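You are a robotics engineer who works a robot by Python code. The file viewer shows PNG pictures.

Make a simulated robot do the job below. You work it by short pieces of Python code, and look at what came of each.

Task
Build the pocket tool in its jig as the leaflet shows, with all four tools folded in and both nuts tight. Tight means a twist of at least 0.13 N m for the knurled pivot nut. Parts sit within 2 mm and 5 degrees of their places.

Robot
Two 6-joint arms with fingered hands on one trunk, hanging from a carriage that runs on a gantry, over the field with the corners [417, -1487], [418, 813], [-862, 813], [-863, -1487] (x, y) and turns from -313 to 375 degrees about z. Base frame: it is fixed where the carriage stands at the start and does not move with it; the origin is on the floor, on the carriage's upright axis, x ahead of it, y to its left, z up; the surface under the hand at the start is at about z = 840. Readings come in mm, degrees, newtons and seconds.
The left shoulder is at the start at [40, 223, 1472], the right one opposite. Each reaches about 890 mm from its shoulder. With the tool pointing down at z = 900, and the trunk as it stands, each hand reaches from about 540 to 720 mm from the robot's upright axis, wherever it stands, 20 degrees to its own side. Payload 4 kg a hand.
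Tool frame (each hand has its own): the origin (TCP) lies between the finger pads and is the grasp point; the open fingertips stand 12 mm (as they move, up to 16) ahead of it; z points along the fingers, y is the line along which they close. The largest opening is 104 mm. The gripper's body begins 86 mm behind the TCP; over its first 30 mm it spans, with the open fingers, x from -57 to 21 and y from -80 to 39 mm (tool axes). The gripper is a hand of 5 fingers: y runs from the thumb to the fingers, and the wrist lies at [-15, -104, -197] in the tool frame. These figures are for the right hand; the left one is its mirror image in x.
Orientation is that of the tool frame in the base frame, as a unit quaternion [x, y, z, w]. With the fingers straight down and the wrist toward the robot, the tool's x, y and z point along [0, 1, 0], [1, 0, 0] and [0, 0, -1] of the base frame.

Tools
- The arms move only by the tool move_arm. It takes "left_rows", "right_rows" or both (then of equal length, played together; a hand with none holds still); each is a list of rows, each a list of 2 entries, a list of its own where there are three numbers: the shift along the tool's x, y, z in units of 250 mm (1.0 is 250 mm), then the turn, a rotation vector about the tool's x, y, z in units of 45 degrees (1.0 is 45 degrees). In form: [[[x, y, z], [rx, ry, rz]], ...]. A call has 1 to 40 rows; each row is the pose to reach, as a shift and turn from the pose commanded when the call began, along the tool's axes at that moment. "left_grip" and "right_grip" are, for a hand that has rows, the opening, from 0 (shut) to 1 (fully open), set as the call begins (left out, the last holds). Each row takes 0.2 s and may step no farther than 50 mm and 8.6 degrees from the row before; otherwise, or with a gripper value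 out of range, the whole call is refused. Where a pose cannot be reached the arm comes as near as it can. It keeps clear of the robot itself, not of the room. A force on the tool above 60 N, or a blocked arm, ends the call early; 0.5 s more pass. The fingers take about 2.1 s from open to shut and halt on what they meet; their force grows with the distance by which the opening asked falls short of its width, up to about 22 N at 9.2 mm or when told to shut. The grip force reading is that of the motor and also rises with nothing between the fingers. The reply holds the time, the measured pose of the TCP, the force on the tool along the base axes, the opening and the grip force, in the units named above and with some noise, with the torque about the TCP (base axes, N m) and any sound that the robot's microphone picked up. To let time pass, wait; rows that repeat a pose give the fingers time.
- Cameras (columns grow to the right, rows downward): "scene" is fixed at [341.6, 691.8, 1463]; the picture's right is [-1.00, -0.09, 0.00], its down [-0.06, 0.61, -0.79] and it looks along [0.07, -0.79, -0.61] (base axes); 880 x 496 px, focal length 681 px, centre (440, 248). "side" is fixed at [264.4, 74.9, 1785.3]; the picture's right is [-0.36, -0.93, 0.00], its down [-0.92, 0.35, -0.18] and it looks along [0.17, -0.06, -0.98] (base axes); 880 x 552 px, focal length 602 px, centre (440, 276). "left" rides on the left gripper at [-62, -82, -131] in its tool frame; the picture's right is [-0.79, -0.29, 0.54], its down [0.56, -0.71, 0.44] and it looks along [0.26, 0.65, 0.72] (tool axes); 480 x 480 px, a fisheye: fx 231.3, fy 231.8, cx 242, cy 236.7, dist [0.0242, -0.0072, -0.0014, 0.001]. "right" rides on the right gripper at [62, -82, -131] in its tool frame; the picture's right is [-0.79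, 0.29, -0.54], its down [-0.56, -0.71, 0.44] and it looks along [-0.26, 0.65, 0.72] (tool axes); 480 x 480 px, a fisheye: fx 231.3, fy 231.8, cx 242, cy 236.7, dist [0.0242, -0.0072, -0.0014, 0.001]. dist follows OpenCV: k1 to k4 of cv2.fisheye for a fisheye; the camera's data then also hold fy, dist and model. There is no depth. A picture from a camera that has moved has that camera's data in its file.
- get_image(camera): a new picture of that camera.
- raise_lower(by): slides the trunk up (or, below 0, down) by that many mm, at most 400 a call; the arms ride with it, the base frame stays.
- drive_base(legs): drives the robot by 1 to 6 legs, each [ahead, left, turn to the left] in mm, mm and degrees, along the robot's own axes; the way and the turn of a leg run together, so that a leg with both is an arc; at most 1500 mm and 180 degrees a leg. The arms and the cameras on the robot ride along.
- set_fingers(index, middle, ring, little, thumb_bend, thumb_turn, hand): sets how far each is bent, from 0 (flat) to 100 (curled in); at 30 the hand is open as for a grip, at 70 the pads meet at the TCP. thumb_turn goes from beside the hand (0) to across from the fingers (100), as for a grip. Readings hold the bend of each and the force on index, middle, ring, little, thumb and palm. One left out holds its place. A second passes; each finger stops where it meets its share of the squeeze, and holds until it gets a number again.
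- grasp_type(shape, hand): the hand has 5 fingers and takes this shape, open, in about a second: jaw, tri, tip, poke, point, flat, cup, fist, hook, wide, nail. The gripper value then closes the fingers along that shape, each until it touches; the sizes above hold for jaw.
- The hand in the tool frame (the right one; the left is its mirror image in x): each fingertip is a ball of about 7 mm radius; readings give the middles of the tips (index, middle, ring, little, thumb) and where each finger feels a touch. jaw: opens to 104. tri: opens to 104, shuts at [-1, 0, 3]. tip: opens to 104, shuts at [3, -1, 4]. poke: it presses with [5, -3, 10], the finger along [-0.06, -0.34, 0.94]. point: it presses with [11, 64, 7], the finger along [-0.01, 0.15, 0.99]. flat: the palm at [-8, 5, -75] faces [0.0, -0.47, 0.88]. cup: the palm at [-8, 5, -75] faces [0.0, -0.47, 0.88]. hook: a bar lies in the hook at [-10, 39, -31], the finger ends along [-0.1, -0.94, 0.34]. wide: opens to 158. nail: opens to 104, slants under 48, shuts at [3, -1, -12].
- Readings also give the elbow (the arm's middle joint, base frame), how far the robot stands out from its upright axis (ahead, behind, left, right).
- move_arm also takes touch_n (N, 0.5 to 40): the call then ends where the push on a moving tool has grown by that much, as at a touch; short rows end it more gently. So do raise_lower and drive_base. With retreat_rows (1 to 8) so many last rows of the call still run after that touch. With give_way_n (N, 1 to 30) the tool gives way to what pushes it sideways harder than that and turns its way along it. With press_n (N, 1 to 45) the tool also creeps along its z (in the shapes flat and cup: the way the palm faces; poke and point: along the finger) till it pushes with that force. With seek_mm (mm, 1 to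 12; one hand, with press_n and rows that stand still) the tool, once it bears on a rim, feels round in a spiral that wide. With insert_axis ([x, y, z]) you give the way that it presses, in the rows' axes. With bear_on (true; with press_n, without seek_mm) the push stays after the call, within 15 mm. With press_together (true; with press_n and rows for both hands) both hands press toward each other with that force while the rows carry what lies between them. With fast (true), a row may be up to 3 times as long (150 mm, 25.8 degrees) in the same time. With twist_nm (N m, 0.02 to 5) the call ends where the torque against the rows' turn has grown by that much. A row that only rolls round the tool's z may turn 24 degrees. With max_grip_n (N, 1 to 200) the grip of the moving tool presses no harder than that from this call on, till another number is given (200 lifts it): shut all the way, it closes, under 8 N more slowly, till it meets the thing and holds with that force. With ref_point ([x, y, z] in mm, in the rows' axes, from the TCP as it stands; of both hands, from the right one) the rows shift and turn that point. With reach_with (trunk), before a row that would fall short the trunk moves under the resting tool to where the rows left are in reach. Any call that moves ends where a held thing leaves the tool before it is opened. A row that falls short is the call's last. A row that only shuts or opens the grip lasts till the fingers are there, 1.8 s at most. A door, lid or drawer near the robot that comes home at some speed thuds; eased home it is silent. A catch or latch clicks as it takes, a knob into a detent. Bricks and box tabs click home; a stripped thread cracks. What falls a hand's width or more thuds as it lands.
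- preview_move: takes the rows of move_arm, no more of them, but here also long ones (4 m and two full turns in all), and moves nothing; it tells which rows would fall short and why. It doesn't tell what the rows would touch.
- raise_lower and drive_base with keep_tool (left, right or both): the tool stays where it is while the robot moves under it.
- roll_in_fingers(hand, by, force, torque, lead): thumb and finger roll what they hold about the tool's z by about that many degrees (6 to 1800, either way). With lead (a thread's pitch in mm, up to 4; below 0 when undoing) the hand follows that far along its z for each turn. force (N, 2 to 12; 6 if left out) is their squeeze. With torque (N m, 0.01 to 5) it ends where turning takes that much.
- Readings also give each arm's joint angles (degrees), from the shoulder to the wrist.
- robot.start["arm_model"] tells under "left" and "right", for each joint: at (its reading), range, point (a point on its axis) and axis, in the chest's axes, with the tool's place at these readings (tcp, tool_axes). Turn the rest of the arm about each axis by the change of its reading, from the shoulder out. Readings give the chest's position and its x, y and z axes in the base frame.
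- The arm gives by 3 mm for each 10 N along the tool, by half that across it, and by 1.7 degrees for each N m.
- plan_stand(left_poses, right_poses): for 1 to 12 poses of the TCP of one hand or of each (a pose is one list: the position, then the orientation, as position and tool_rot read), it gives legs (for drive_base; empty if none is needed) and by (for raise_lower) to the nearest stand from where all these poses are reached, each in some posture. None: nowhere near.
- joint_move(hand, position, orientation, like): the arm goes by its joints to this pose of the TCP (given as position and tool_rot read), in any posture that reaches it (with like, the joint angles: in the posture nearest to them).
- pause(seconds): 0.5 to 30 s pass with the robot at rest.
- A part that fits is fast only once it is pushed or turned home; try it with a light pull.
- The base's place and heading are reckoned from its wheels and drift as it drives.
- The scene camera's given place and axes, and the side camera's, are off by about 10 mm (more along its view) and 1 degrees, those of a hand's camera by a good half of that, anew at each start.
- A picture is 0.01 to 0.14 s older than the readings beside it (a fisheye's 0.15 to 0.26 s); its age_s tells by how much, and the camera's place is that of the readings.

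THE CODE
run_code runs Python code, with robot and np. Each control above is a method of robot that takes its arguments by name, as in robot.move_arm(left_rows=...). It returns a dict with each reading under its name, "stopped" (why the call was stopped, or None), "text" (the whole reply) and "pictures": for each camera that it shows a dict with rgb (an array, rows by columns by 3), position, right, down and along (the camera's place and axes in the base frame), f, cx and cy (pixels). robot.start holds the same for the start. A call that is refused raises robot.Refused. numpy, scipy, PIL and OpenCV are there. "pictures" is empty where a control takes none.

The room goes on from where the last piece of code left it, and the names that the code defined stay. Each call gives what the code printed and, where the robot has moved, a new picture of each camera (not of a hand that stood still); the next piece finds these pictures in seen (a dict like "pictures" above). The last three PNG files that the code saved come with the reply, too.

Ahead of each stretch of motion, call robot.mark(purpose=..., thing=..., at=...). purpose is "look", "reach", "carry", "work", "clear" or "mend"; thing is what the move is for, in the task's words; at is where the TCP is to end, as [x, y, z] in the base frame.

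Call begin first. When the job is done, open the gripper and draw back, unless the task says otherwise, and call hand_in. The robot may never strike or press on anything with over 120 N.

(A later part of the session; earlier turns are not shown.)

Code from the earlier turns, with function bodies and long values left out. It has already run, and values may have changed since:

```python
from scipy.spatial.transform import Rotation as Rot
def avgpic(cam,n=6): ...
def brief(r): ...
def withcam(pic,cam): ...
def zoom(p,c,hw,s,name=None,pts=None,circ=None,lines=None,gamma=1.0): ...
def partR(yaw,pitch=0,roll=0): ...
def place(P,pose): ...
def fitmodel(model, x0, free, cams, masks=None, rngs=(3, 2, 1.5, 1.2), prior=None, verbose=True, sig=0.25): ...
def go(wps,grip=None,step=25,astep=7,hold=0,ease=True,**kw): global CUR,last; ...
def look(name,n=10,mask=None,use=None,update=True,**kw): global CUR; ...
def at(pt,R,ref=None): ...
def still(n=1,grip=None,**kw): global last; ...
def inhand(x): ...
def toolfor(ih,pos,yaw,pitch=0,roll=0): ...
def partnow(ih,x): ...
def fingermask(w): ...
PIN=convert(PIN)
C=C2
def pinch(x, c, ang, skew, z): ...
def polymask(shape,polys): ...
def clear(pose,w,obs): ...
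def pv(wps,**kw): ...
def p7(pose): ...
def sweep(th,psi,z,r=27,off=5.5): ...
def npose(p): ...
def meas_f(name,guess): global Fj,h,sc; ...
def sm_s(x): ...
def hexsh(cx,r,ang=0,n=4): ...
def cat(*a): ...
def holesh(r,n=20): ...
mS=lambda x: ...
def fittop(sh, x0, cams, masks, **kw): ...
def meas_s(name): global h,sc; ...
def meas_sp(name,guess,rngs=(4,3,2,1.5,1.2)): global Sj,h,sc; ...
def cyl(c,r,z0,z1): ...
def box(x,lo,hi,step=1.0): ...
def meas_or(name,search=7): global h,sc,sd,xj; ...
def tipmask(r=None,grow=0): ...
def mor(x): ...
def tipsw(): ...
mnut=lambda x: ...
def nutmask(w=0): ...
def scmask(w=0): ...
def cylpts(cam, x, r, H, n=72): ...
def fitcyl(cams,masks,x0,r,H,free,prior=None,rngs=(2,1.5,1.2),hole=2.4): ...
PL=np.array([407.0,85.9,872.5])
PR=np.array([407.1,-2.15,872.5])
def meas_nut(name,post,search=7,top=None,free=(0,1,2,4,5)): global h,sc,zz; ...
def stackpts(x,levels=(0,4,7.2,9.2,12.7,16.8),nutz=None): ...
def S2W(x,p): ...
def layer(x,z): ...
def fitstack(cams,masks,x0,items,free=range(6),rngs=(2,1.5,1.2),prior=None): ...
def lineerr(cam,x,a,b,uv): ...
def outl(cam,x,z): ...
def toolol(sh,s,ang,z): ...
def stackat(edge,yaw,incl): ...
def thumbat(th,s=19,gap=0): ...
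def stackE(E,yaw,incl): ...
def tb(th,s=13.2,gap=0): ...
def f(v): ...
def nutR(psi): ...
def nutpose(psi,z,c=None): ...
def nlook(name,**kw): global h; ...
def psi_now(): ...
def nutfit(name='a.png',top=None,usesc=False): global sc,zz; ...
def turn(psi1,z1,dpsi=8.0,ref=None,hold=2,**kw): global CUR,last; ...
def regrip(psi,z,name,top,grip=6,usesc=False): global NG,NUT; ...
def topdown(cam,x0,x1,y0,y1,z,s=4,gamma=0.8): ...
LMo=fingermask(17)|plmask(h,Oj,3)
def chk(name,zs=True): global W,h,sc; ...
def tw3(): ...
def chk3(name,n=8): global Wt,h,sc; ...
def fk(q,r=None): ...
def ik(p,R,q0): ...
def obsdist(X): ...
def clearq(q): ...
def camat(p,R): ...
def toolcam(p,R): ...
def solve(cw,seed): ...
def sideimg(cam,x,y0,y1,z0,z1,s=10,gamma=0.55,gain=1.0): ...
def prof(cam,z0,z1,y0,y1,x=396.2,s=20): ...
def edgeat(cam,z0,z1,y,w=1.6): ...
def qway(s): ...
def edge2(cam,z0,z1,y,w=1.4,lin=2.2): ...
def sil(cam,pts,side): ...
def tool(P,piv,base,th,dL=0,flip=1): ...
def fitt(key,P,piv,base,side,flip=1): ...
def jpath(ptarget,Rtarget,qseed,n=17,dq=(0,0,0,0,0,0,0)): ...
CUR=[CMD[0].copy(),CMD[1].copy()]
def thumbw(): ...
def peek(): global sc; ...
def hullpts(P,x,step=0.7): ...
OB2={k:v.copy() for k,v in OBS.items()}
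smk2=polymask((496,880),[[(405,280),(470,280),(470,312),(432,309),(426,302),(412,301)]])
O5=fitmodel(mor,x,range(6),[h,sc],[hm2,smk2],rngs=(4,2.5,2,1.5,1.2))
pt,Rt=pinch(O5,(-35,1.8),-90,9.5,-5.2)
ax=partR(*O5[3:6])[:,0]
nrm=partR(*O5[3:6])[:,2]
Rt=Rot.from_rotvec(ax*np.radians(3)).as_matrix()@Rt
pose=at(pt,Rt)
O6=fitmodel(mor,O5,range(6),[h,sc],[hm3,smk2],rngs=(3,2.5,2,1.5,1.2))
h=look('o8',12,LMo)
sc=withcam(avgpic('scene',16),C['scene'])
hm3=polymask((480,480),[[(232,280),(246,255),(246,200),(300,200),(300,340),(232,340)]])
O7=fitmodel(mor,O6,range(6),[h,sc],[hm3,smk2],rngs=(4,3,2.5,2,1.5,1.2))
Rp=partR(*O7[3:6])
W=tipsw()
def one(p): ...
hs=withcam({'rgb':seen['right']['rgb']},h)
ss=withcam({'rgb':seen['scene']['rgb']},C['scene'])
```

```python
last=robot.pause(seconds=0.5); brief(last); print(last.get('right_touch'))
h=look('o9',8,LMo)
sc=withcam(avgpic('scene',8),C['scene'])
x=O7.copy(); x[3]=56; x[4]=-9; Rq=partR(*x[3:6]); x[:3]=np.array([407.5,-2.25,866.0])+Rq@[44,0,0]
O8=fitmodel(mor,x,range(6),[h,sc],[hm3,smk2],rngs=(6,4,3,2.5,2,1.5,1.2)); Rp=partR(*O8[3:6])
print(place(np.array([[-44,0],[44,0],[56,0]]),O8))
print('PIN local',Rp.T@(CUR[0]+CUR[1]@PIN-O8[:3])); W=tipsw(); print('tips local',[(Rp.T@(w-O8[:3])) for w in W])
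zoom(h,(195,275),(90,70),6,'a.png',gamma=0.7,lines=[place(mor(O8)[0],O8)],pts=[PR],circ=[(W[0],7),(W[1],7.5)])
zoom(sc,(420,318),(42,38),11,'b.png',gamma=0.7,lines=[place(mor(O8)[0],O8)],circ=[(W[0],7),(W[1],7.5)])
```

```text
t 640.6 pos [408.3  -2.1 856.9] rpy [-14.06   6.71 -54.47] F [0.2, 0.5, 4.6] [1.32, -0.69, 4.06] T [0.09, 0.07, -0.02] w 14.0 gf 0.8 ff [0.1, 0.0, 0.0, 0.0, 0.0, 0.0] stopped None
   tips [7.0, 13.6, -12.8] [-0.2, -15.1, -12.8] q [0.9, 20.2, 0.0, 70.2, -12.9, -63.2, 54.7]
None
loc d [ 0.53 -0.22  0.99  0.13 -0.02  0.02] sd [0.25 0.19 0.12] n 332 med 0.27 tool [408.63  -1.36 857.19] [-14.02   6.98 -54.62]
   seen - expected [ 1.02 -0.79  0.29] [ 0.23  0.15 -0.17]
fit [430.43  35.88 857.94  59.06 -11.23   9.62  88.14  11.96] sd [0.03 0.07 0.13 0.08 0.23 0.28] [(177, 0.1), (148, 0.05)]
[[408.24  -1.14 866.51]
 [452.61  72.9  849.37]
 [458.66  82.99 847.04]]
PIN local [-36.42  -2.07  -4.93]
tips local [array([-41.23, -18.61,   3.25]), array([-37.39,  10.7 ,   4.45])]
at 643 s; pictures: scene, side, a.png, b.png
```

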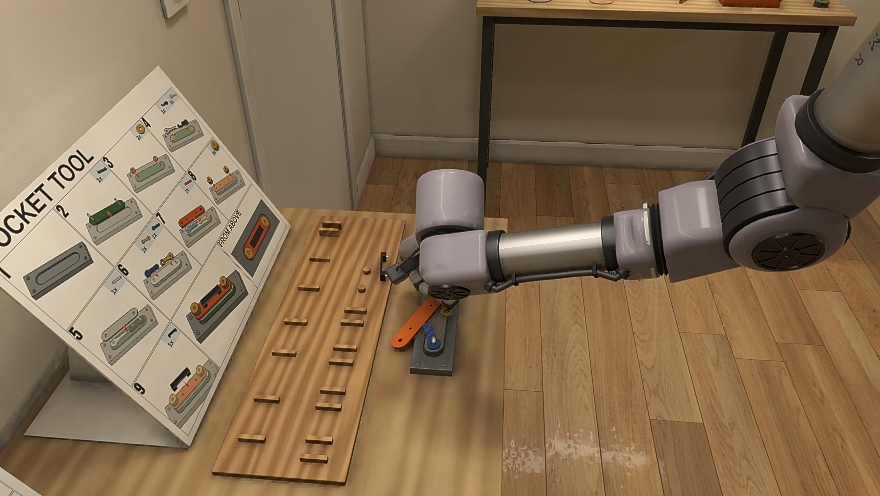

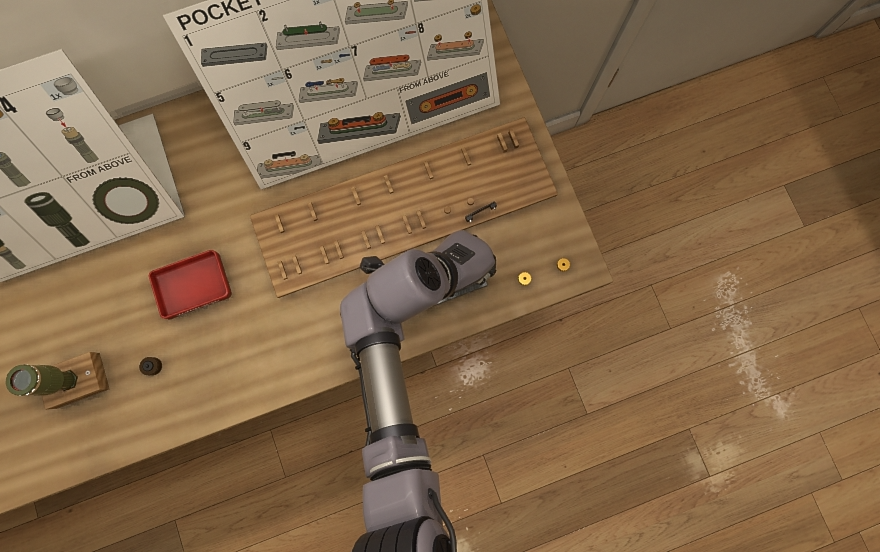

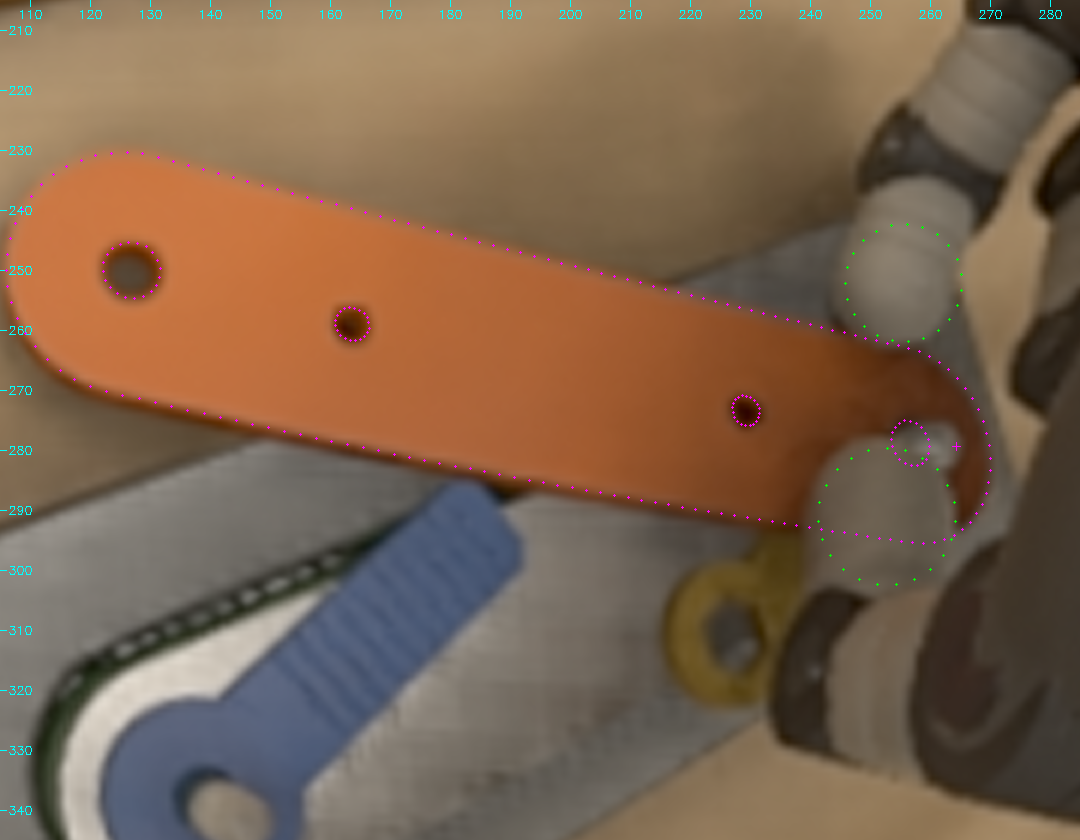

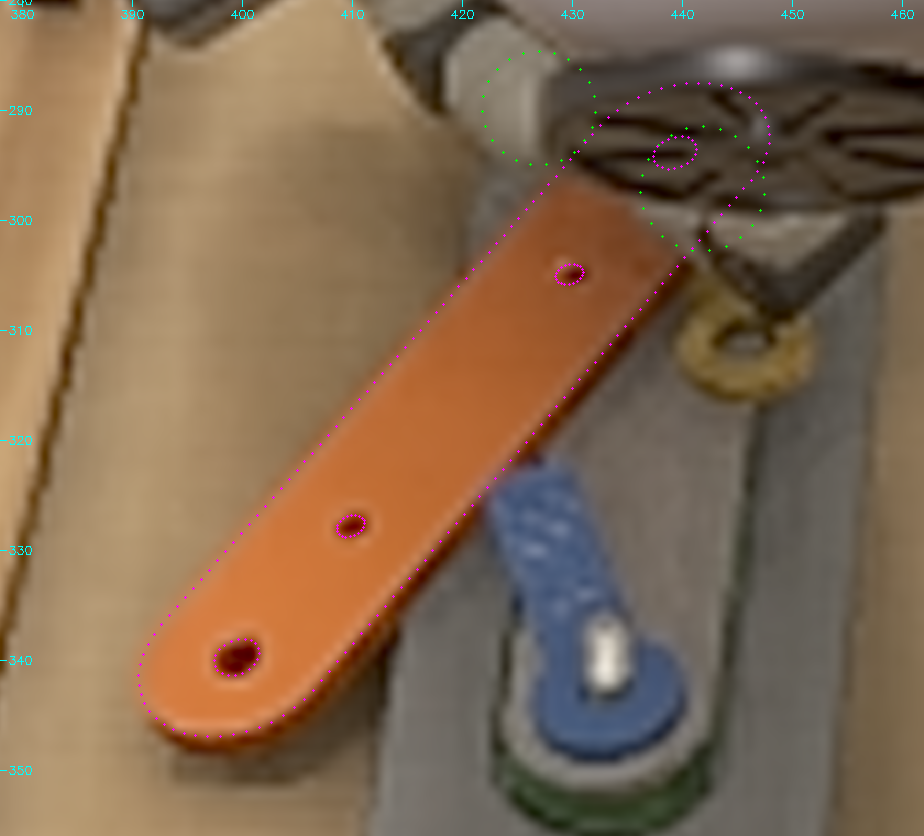

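```python
Rp=partR(*O8[3:6])
def ochk(name,x,n=4):
    global h,sc,W
    h=look(name,n,LMo); sc=withcam(avgpic('scene',n),C['scene'])
    O=fitmodel(mor,x,range(6),[h,sc],[hm3,smk2],rngs=(6,4,3,2.5,2,1.5,1.2)); Rp=partR(*O[3:6])
    print(place(np.array([[-44,0],[44,0],[56,0]]),O))
    W=tipsw(); print('tips local',[(Rp.T@(w-O[:3])) for w in W])
    zoom(h,(195,275),(90,70),6,'a.png',gamma=0.7,lines=[place(mor(O)[0],O)],pts=[PR],circ=[(W[0],7),(W[1],7.5)])
    zoom(sc,(420,318),(42,38),11,'b.png',gamma=0.7,lines=[place(mor(O)[0],O)],circ=[(W[0],7),(W[1],7.5)])
    return O
p1=CUR[0]+Rp@[0.5,4.0,0.0]+[0,0,-0.3]
robot.mark(purpose='mend',thing='orange scale',at=p1.tolist())
go([(p1,CUR[1])],step=1.5,hold=2)
O9=ochk('o10',O8)
```

```text
t 644.1 pos [408.2  -2.1 857. ] rpy [-13.73   6.95 -54.52] F [0.3, -1.7, 5.3]  T [0.19, -0.08, -0.07] w 14.0 gf 0.0 ff [0.0, 0.1, 0.0, 0.0, 0.1, 0.0] stopped stopped in row 1 (right hand): the held thing left the tool; the commanded pose is now the measured one
   tips [7.0, 13.6, -12.8] [-0.2, -15.1, -12.8] q [0.9, 20.4, 0.0, 70.3, -12.4, -63.2, 54.7]
   >> right joints allow a turn about the tool's z of: [70.0, -110.0]
   >> stopped in row 1 (right hand): the held thing left the tool; the commanded pose is now the measured one
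loc d [ 0.45  0.24  0.76  0.12 -0.03  0.  ] sd [0.25 0.19 0.12] n 330 med 0.24 tool [408.58  -1.45 857.57] [-13.85   7.13 -54.63]
   seen - expected [ 3.01 -2.65  0.12] [ 0.22 -0.05 -0.03]
fit [430.68  36.64 860.37  59.68  -6.96  12.38  88.14  11.96] sd [0.04 0.09 0.16 0.09 0.27 0.32] [(178, 0.23), (119, 0.38)]
[[408.63  -1.07 865.7 ]
 [452.73  74.34 855.04]
 [458.74  84.62 853.59]]
tips local [array([-41.99, -17.99,   4.95]), array([-37.4 ,  11.24,   4.54])]
at 645 s; pictures: scene, side, a.png, b.png
```

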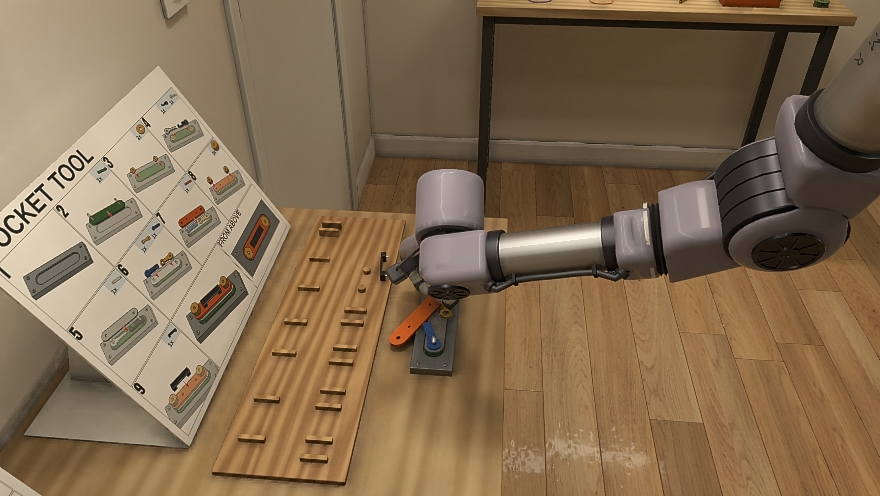

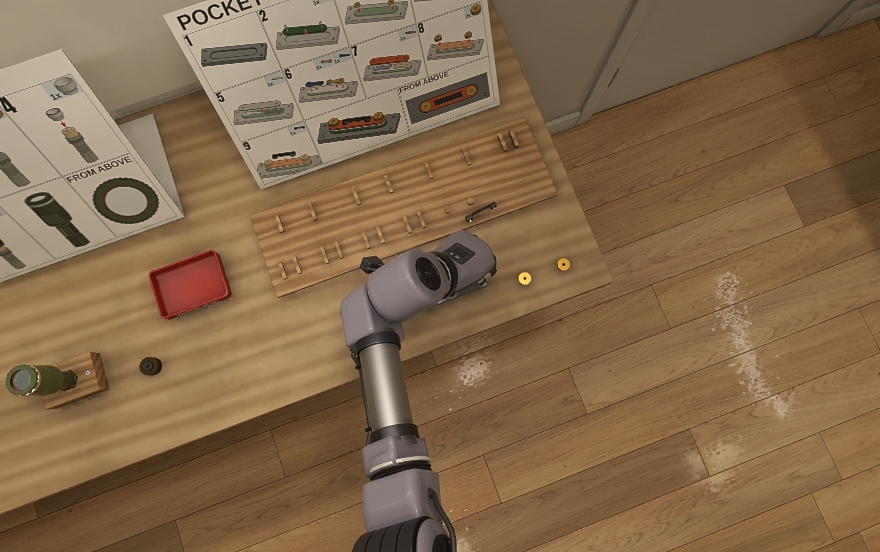

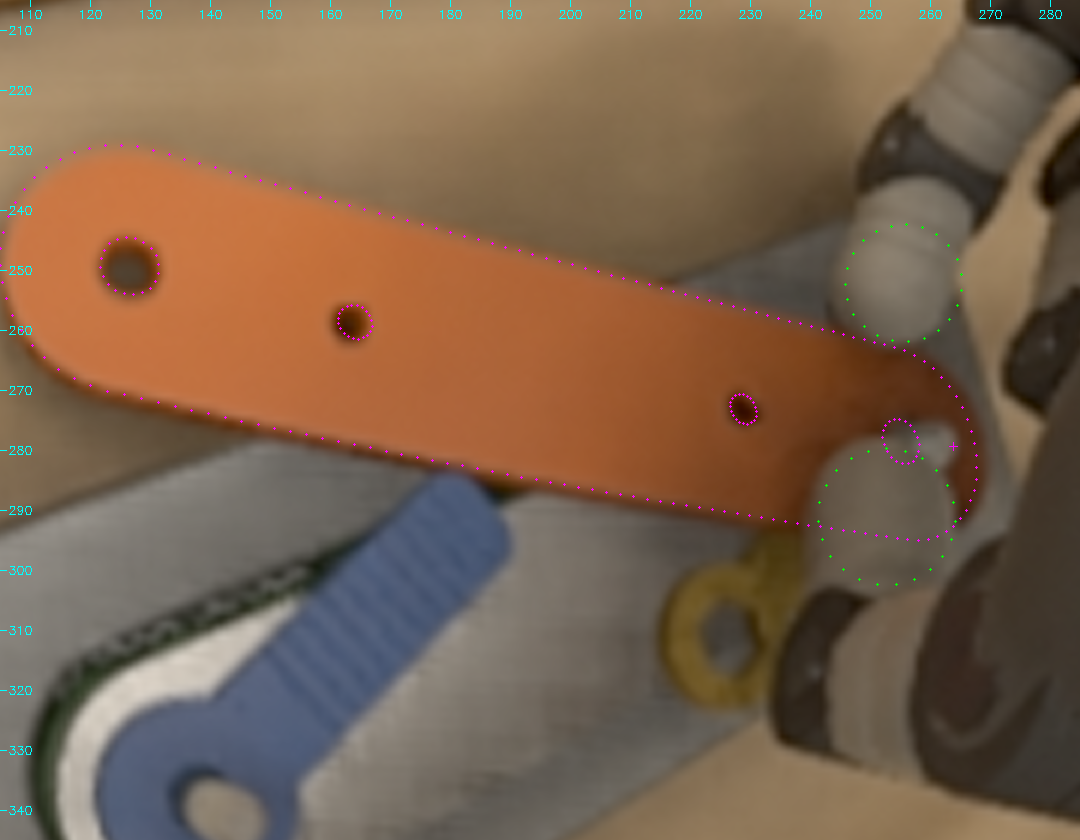

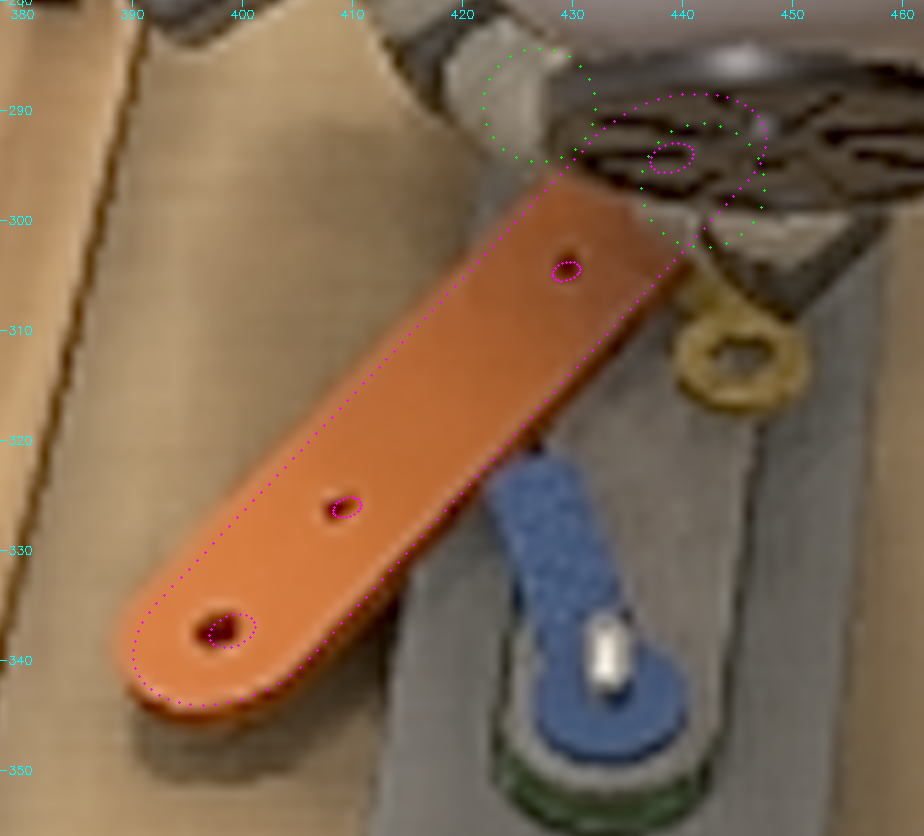

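```python
hole=np.array([408.4,-1.3,864.0]); Rp=partR(*O9[3:6])
def lev(dz,dp,dr,base=None):
    p0,Rb=base or CUR
    Q=Rot.from_rotvec(-Rp[:,1]*np.radians(dp)-Rp[:,0]*np.radians(dr)).as_matrix()
    return (hole+Q@(p0-hole)+[0,0,dz],Q@Rb)
w1=lev(5,4,3); print(w1[0])
robot.mark(purpose='mend',thing='orange scale',at=w1[0].tolist())
go([w1],step=1.7,hold=2)
x=O9.copy(); x[2]+=5
O10=ochk('o11',x)
```

```text
[409.1   -1.25 862.6 ]
t 646.3 pos [410.6  -0.1 861.9] rpy [ -9.33   5.52 -54.53] F [-0.4, -0.1, -1.0] [-0.12, 0.04, -0.9] T [0.0, -0.03, 0.02] w 14.3 gf 0.0 ff [0.0, 0.0, 0.0, 0.0, 1.2, 0.0] stopped None
   tips [6.3, 14.8, -12.1] [-0.2, -15.1, -12.8] q [-2.1, 21.8, 0.0, 74.0, -10.3, -60.6, 57.7]
   >> right joints allow a turn about the tool's z of: [80.0, -110.0]
loc d [ 0.35 -0.97 -0.3   0.16 -0.07  0.  ] sd [0.25 0.2  0.13] n 347 med 0.17 tool [408.64  -0.88 861.48] [ -9.58   5.7  -54.63]
   seen - expected [-0.46  0.37 -1.13] [-0.52  0.35 -0.01]
fit [432.17  34.7  859.3   56.97 -12.77   8.24  88.14  11.96] sd [0.04 0.08 0.16 0.11 0.27 0.29] [(181, 0.13), (143, 0.07)]
[[408.78  -1.28 869.03]
 [455.56  70.68 849.57]
 [461.93  80.49 846.92]]
tips local [array([-42.7 , -17.84,   4.65]), array([-38.84,  12.49,   6.04])]
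at 646 s; pictures: scene, right, side, a.png, b.png
```

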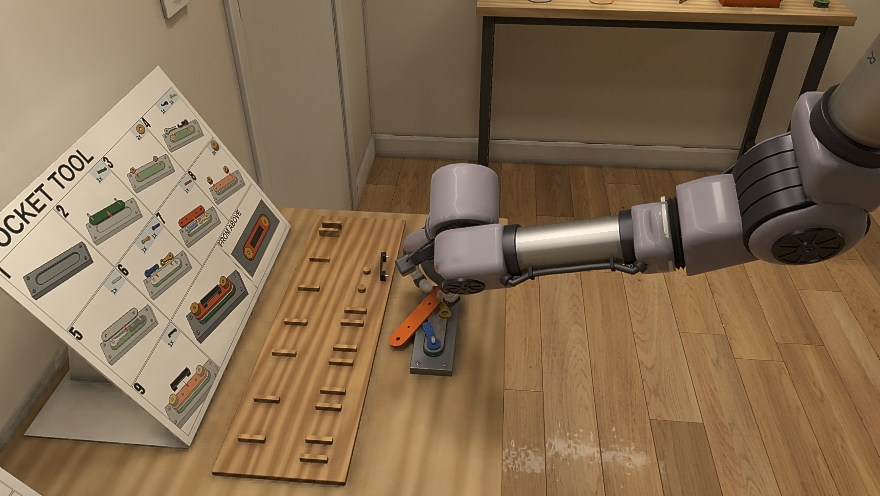

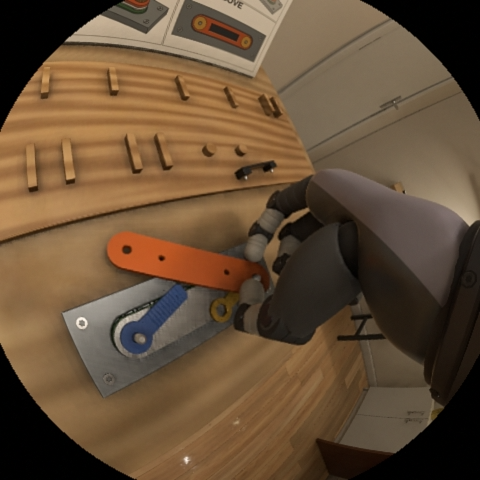

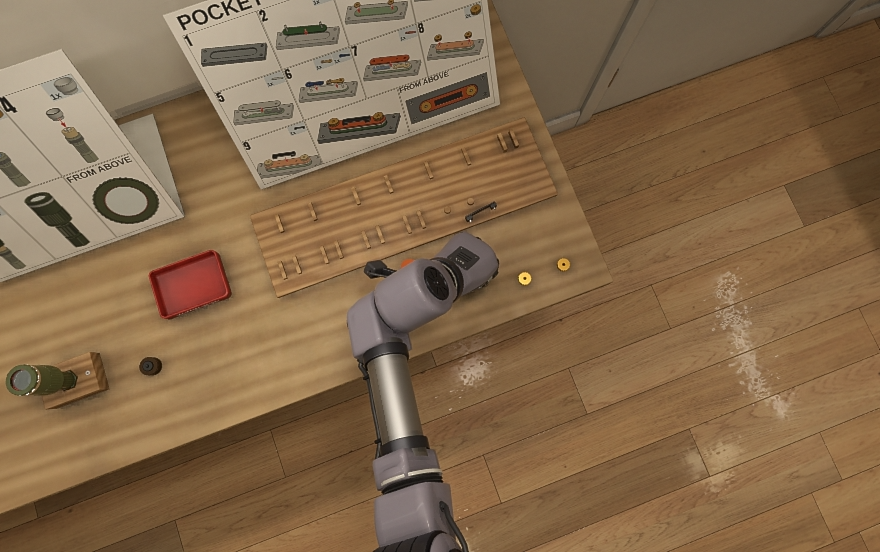

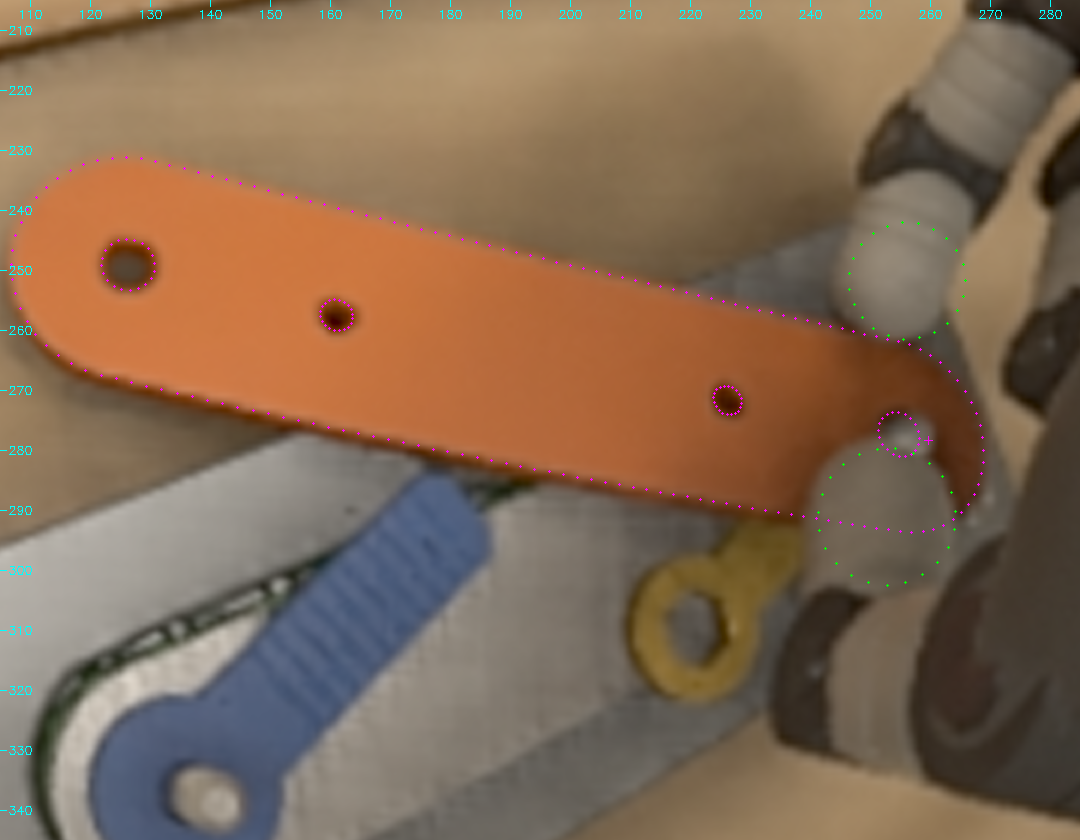

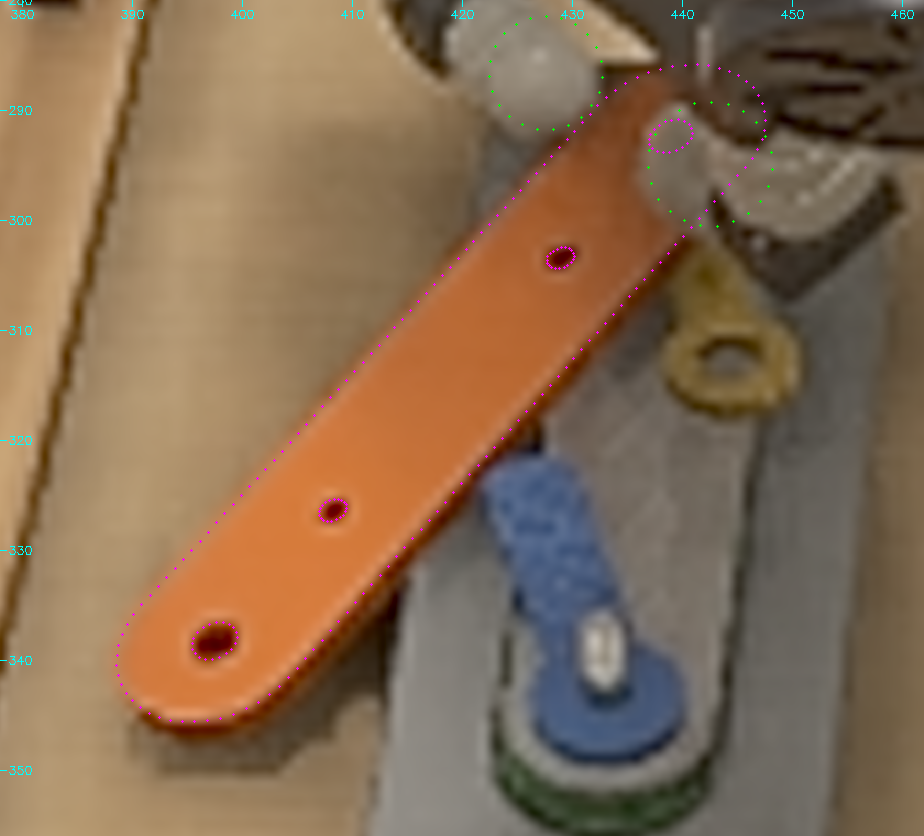

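```python
Rp=partR(*O10[3:6])
p1=CUR[0]+Rp@[0.0,2.4,-0.5]
go([(p1,CUR[1])],step=1.0,hold=2)
O11=ochk('o12',O10)
```

```text
t 647.7 pos [407.9   0.7 861.6] rpy [ -9.22   5.49 -54.52] F [2.4, -2.9, -1.4] [2.12, -2.19, -1.28] T [-0.01, -0.01, 0.06] w 15.2 gf 0.0 ff [3.4, 0.1, 0.1, 0.1, 5.0, 0.0] stopped None
   tips [6.2, 15.0, -10.8] [0.9, -14.7, -13.1] q [-2.6, 21.8, 0.0, 74.6, -10.3, -60.7, 57.8]
   >> right joints allow a turn about the tool's z of: [80.0, -110.0]
loc d [ 0.94 -0.73 -0.26  0.11 -0.05  0.06] sd [0.25 0.21 0.13] n 353 med 0.17 tool [407.17   0.07 862.06] [ -9.52   5.63 -54.59]
   seen - expected [ 0.6  -0.35  0.73] [-0.02 -0.08  0.04]
fit [432.34  34.8  861.64  56.03 -10.15   9.45  88.14  11.96] sd [0.04 0.08 0.15 0.11 0.26 0.26] [(180, 0.1), (141, 0.06)]
[[408.13  -1.12 869.4 ]
 [456.54  70.72 853.88]
 [463.14  80.51 851.77]]
tips local [array([-42.25, -16.71,   3.8 ]), array([-37.64,  13.12,   5.89])]
at 648 s; pictures: scene, side, a.png, b.png
```

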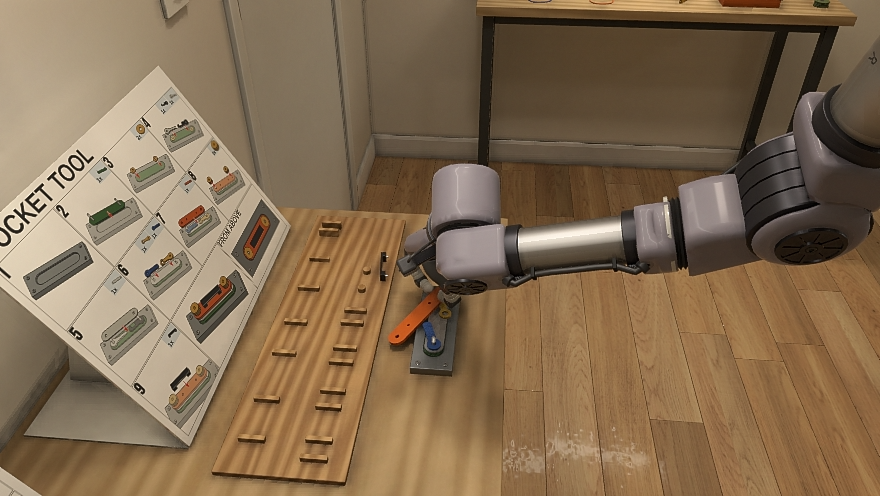

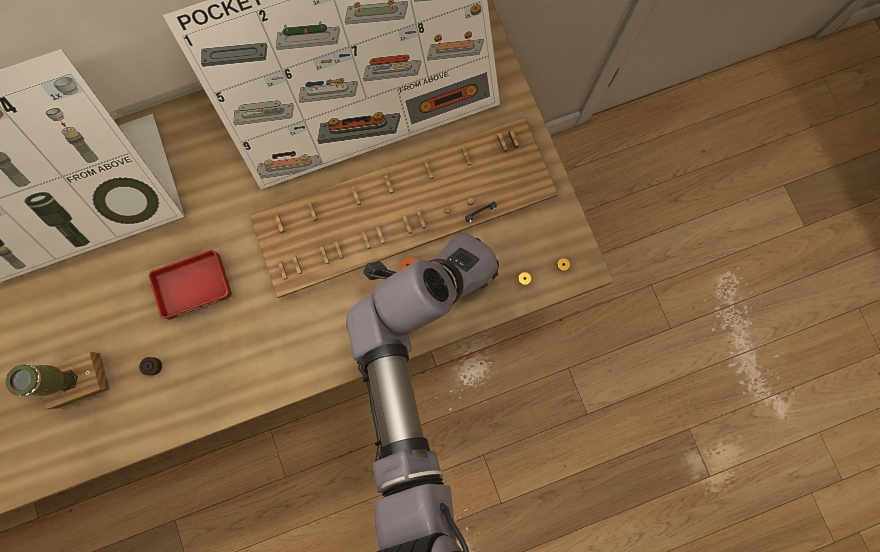

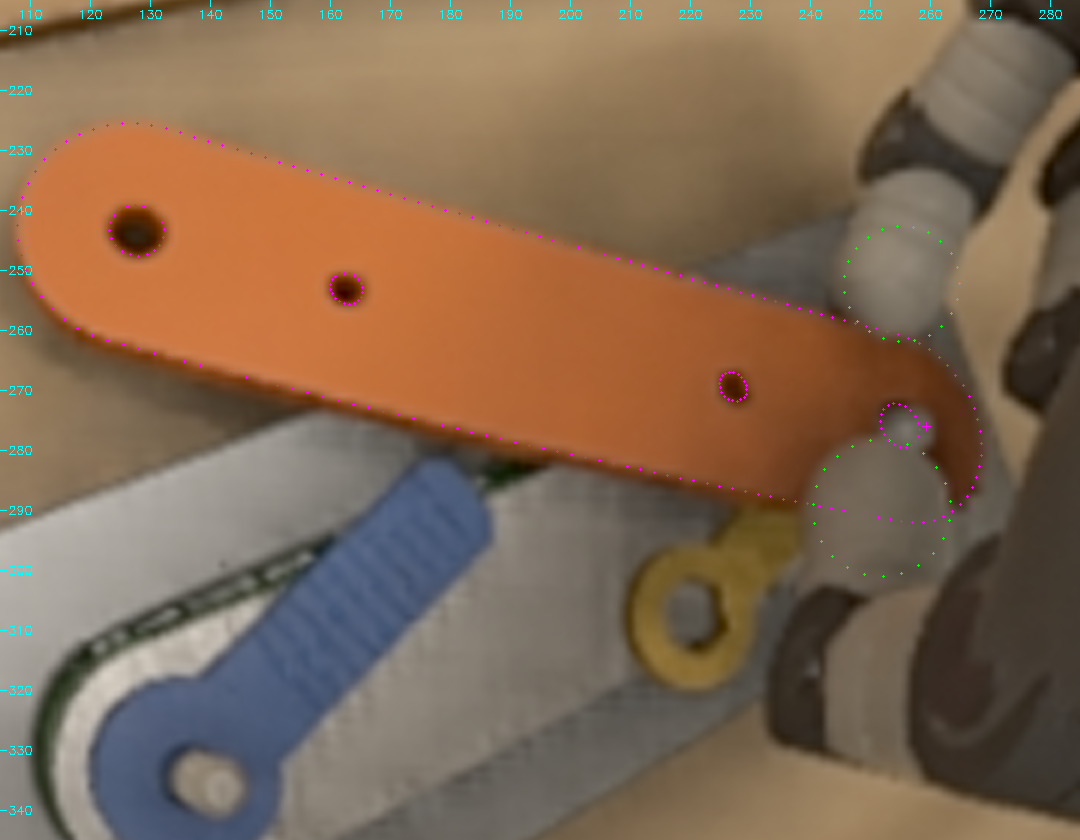

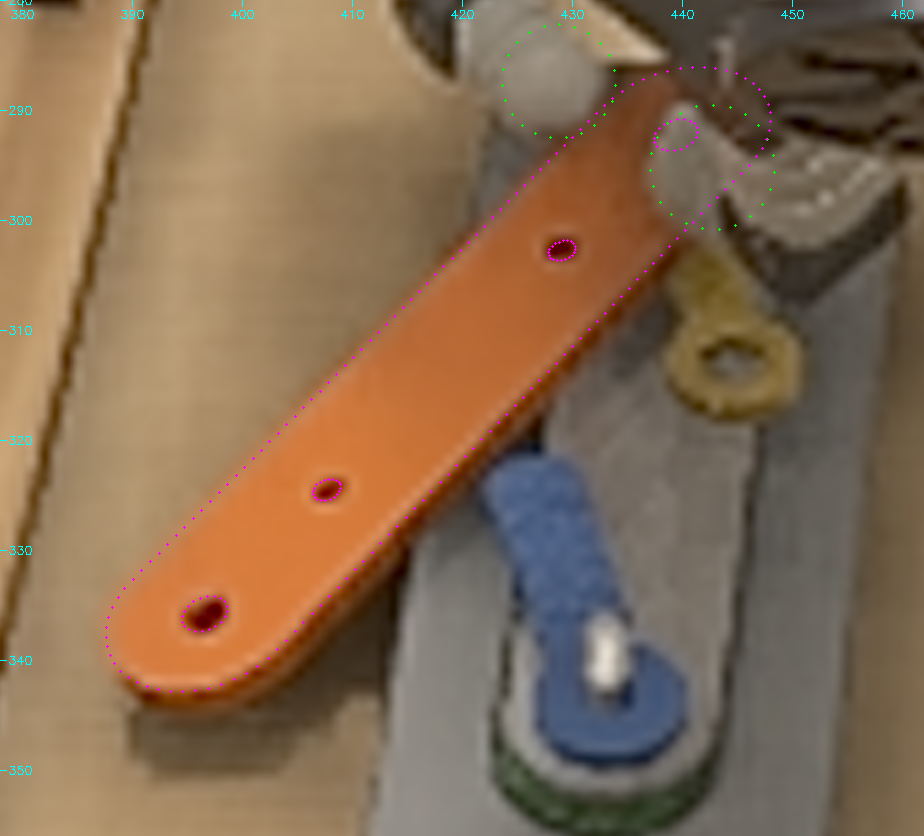

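```python
Rp=partR(*O11[3:6]); IH=inhand(O11)
hole=O11[:3]+Rp@[-44,0,-2]
tgt=hole+[0.7,-0.6,1.0]
Rl=partR(O11[3],-1.0,1.0)
w1=toolfor(IH,tgt-Rl@[-44,0,-2],O11[3],-1.0,1.0); print(w1[0])
robot.mark(purpose='mend',thing='orange scale',at=w1[0].tolist())
go([(CUR[0]+[0.6,-0.5,0],CUR[1]),w1],step=2,astep=3,hold=3)
O12=ochk('o13',partnow(IH,O11))
```

```text
[408.98  -0.26 863.15]
t 649.6 pos [409.4   0.4 863.5] rpy [  2.5    0.61 -52.9 ] F [1.3, -2.0, -0.6] [1.09, -0.79, -0.06] T [-0.01, 0.03, 0.01] w 14.2 gf 0.0 ff [3.2, 0.0, 0.0, 0.1, 7.6, 0.1] stopped None
   tips [6.8, 13.6, -11.8] [1.6, -16.0, -13.7] q [-10.0, 24.7, 0.0, 78.8, -8.2, -47.4, 66.9]
   >> right joints allow a turn about the tool's z of: [110.0, -120.0]
loc d [ 1.18 -1.    0.65 -0.05 -0.05 -0.08] sd [0.25 0.25 0.16] n 361 med 0.17 tool [408.47   0.07 863.22] [  2.5    0.6  -53.15]
   seen - expected [-0.51  0.33  0.07] [ 0.17 -0.57 -0.04]
fit [432.15  34.85 867.6   54.14  -3.89   0.18  88.14  11.96] sd [0.06 0.09 0.18 0.15 0.27 0.29] [(180, 0.12), (136, 0.08)]
[[406.43  -0.73 870.58]
 [457.87  70.43 864.62]
 [464.88  80.13 863.8 ]]
tips local [array([-40.86, -17.1 ,   4.85]), array([-37.25,  12.72,   6.99])]
at 650 s; pictures: scene, right, side, a.png, b.png
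```

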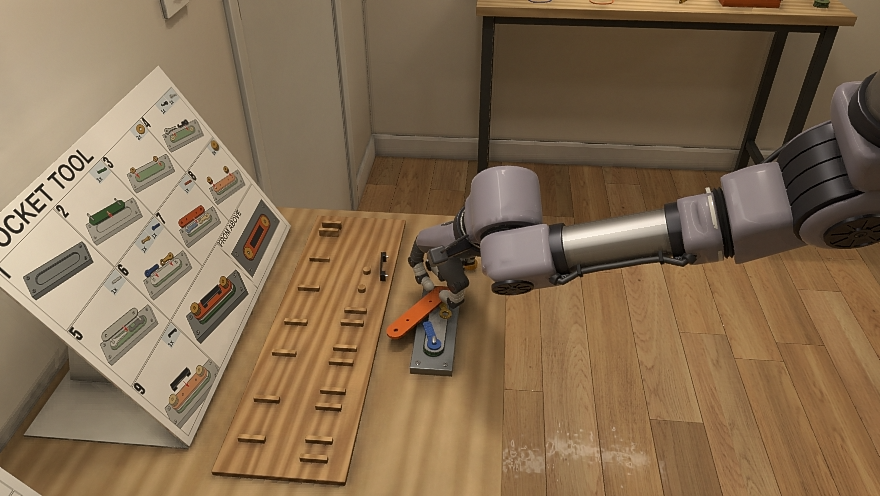

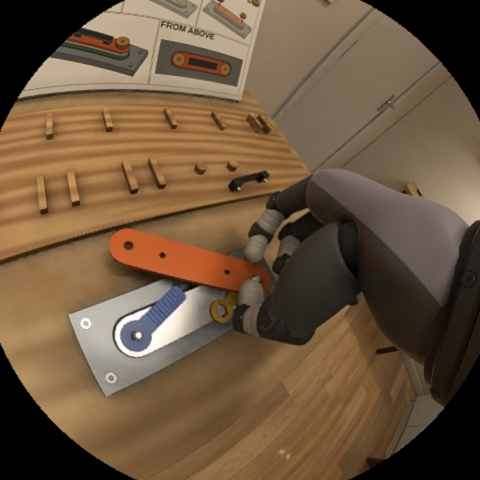

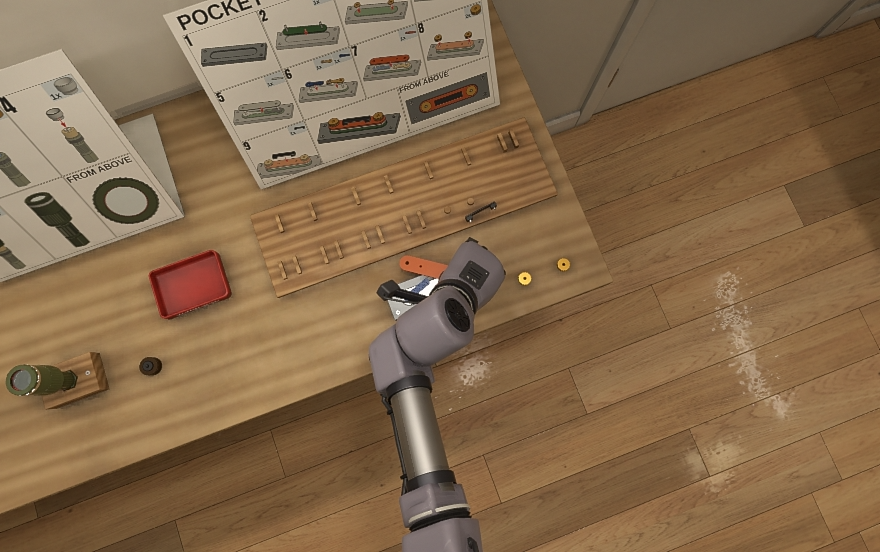

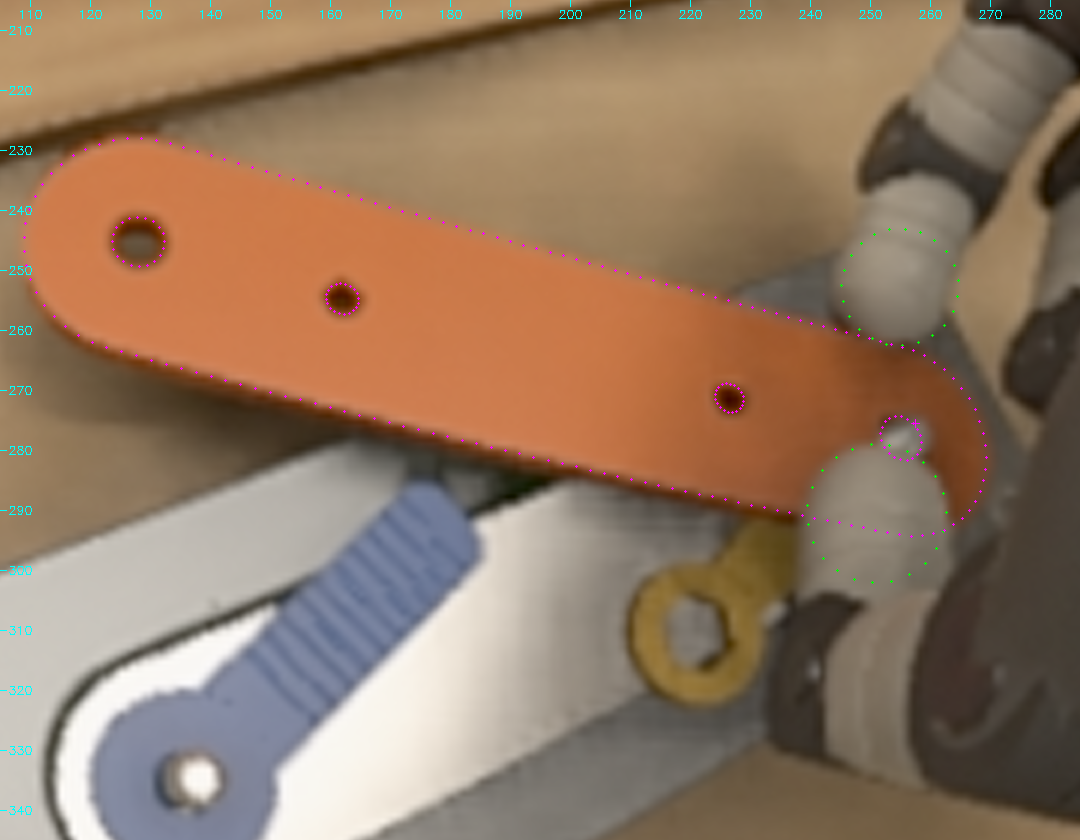

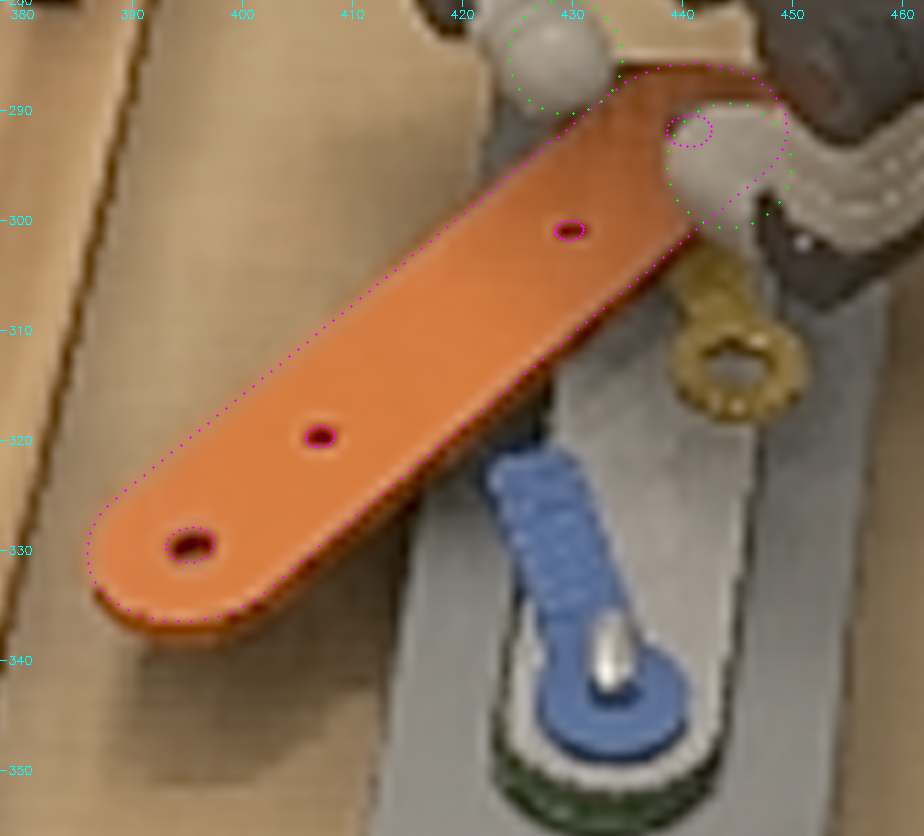

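```python
IH=inhand(O12)
p1=CUR[0]+[1.0,-0.7,0.5]; p2=CUR[0]+[1.3,-0.9,10.5]
robot.mark(purpose='mend',thing='orange scale',at=p2.tolist())
go([(p1,CUR[1]),(p2,CUR[1])],step=2.5,hold=2)
O13=ochk('o14',partnow(IH,O12))
```

```text
t 651.4 pos [410.   -0.2 873.4] rpy [  2.5    0.61 -52.9 ] F [0.9, 0.6, -0.8] [-0.34, 0.21, -0.14] T [-0.03, -0.01, 0.02] w 13.0 gf 0.0 ff [0.1, 0.0, 0.0, 0.1, 4.4, 0.0] stopped None
   tips [6.8, 13.6, -11.8] [-0.2, -14.1, -12.9] q [-10.5, 25.7, 0.0, 80.9, -7.1, -49.1, 66.6]
   >> right joints allow a turn about the tool's z of: [120.0, -120.0]
loc d [-0.94 -0.56 -0.87 -0.03 -0.08 -0.14] sd [0.27 0.28 0.18] n 357 med 0.18 tool [409.47  -1.01 873.33] [  2.42   0.55 -53.11]
   seen - expected [-0.31 -0.18 -0.39] [-0.09  0.04  0.04]
fit [432.98  33.2  872.65  54.63  -7.3   -2.3   88.14  11.96] sd [0.1  0.14 0.32 0.23 0.46 0.38] [(178, 0.17), (128, 0.37)]
[[407.71  -2.38 878.24]
 [458.24  68.79 867.06]
 [465.13  78.49 865.53]]
tips local [array([-41.27, -16.85,   6.76]), array([-39.69,  11.59,   9.18])]
at 652 s; pictures: scene, right, side, a.png, b.png
```

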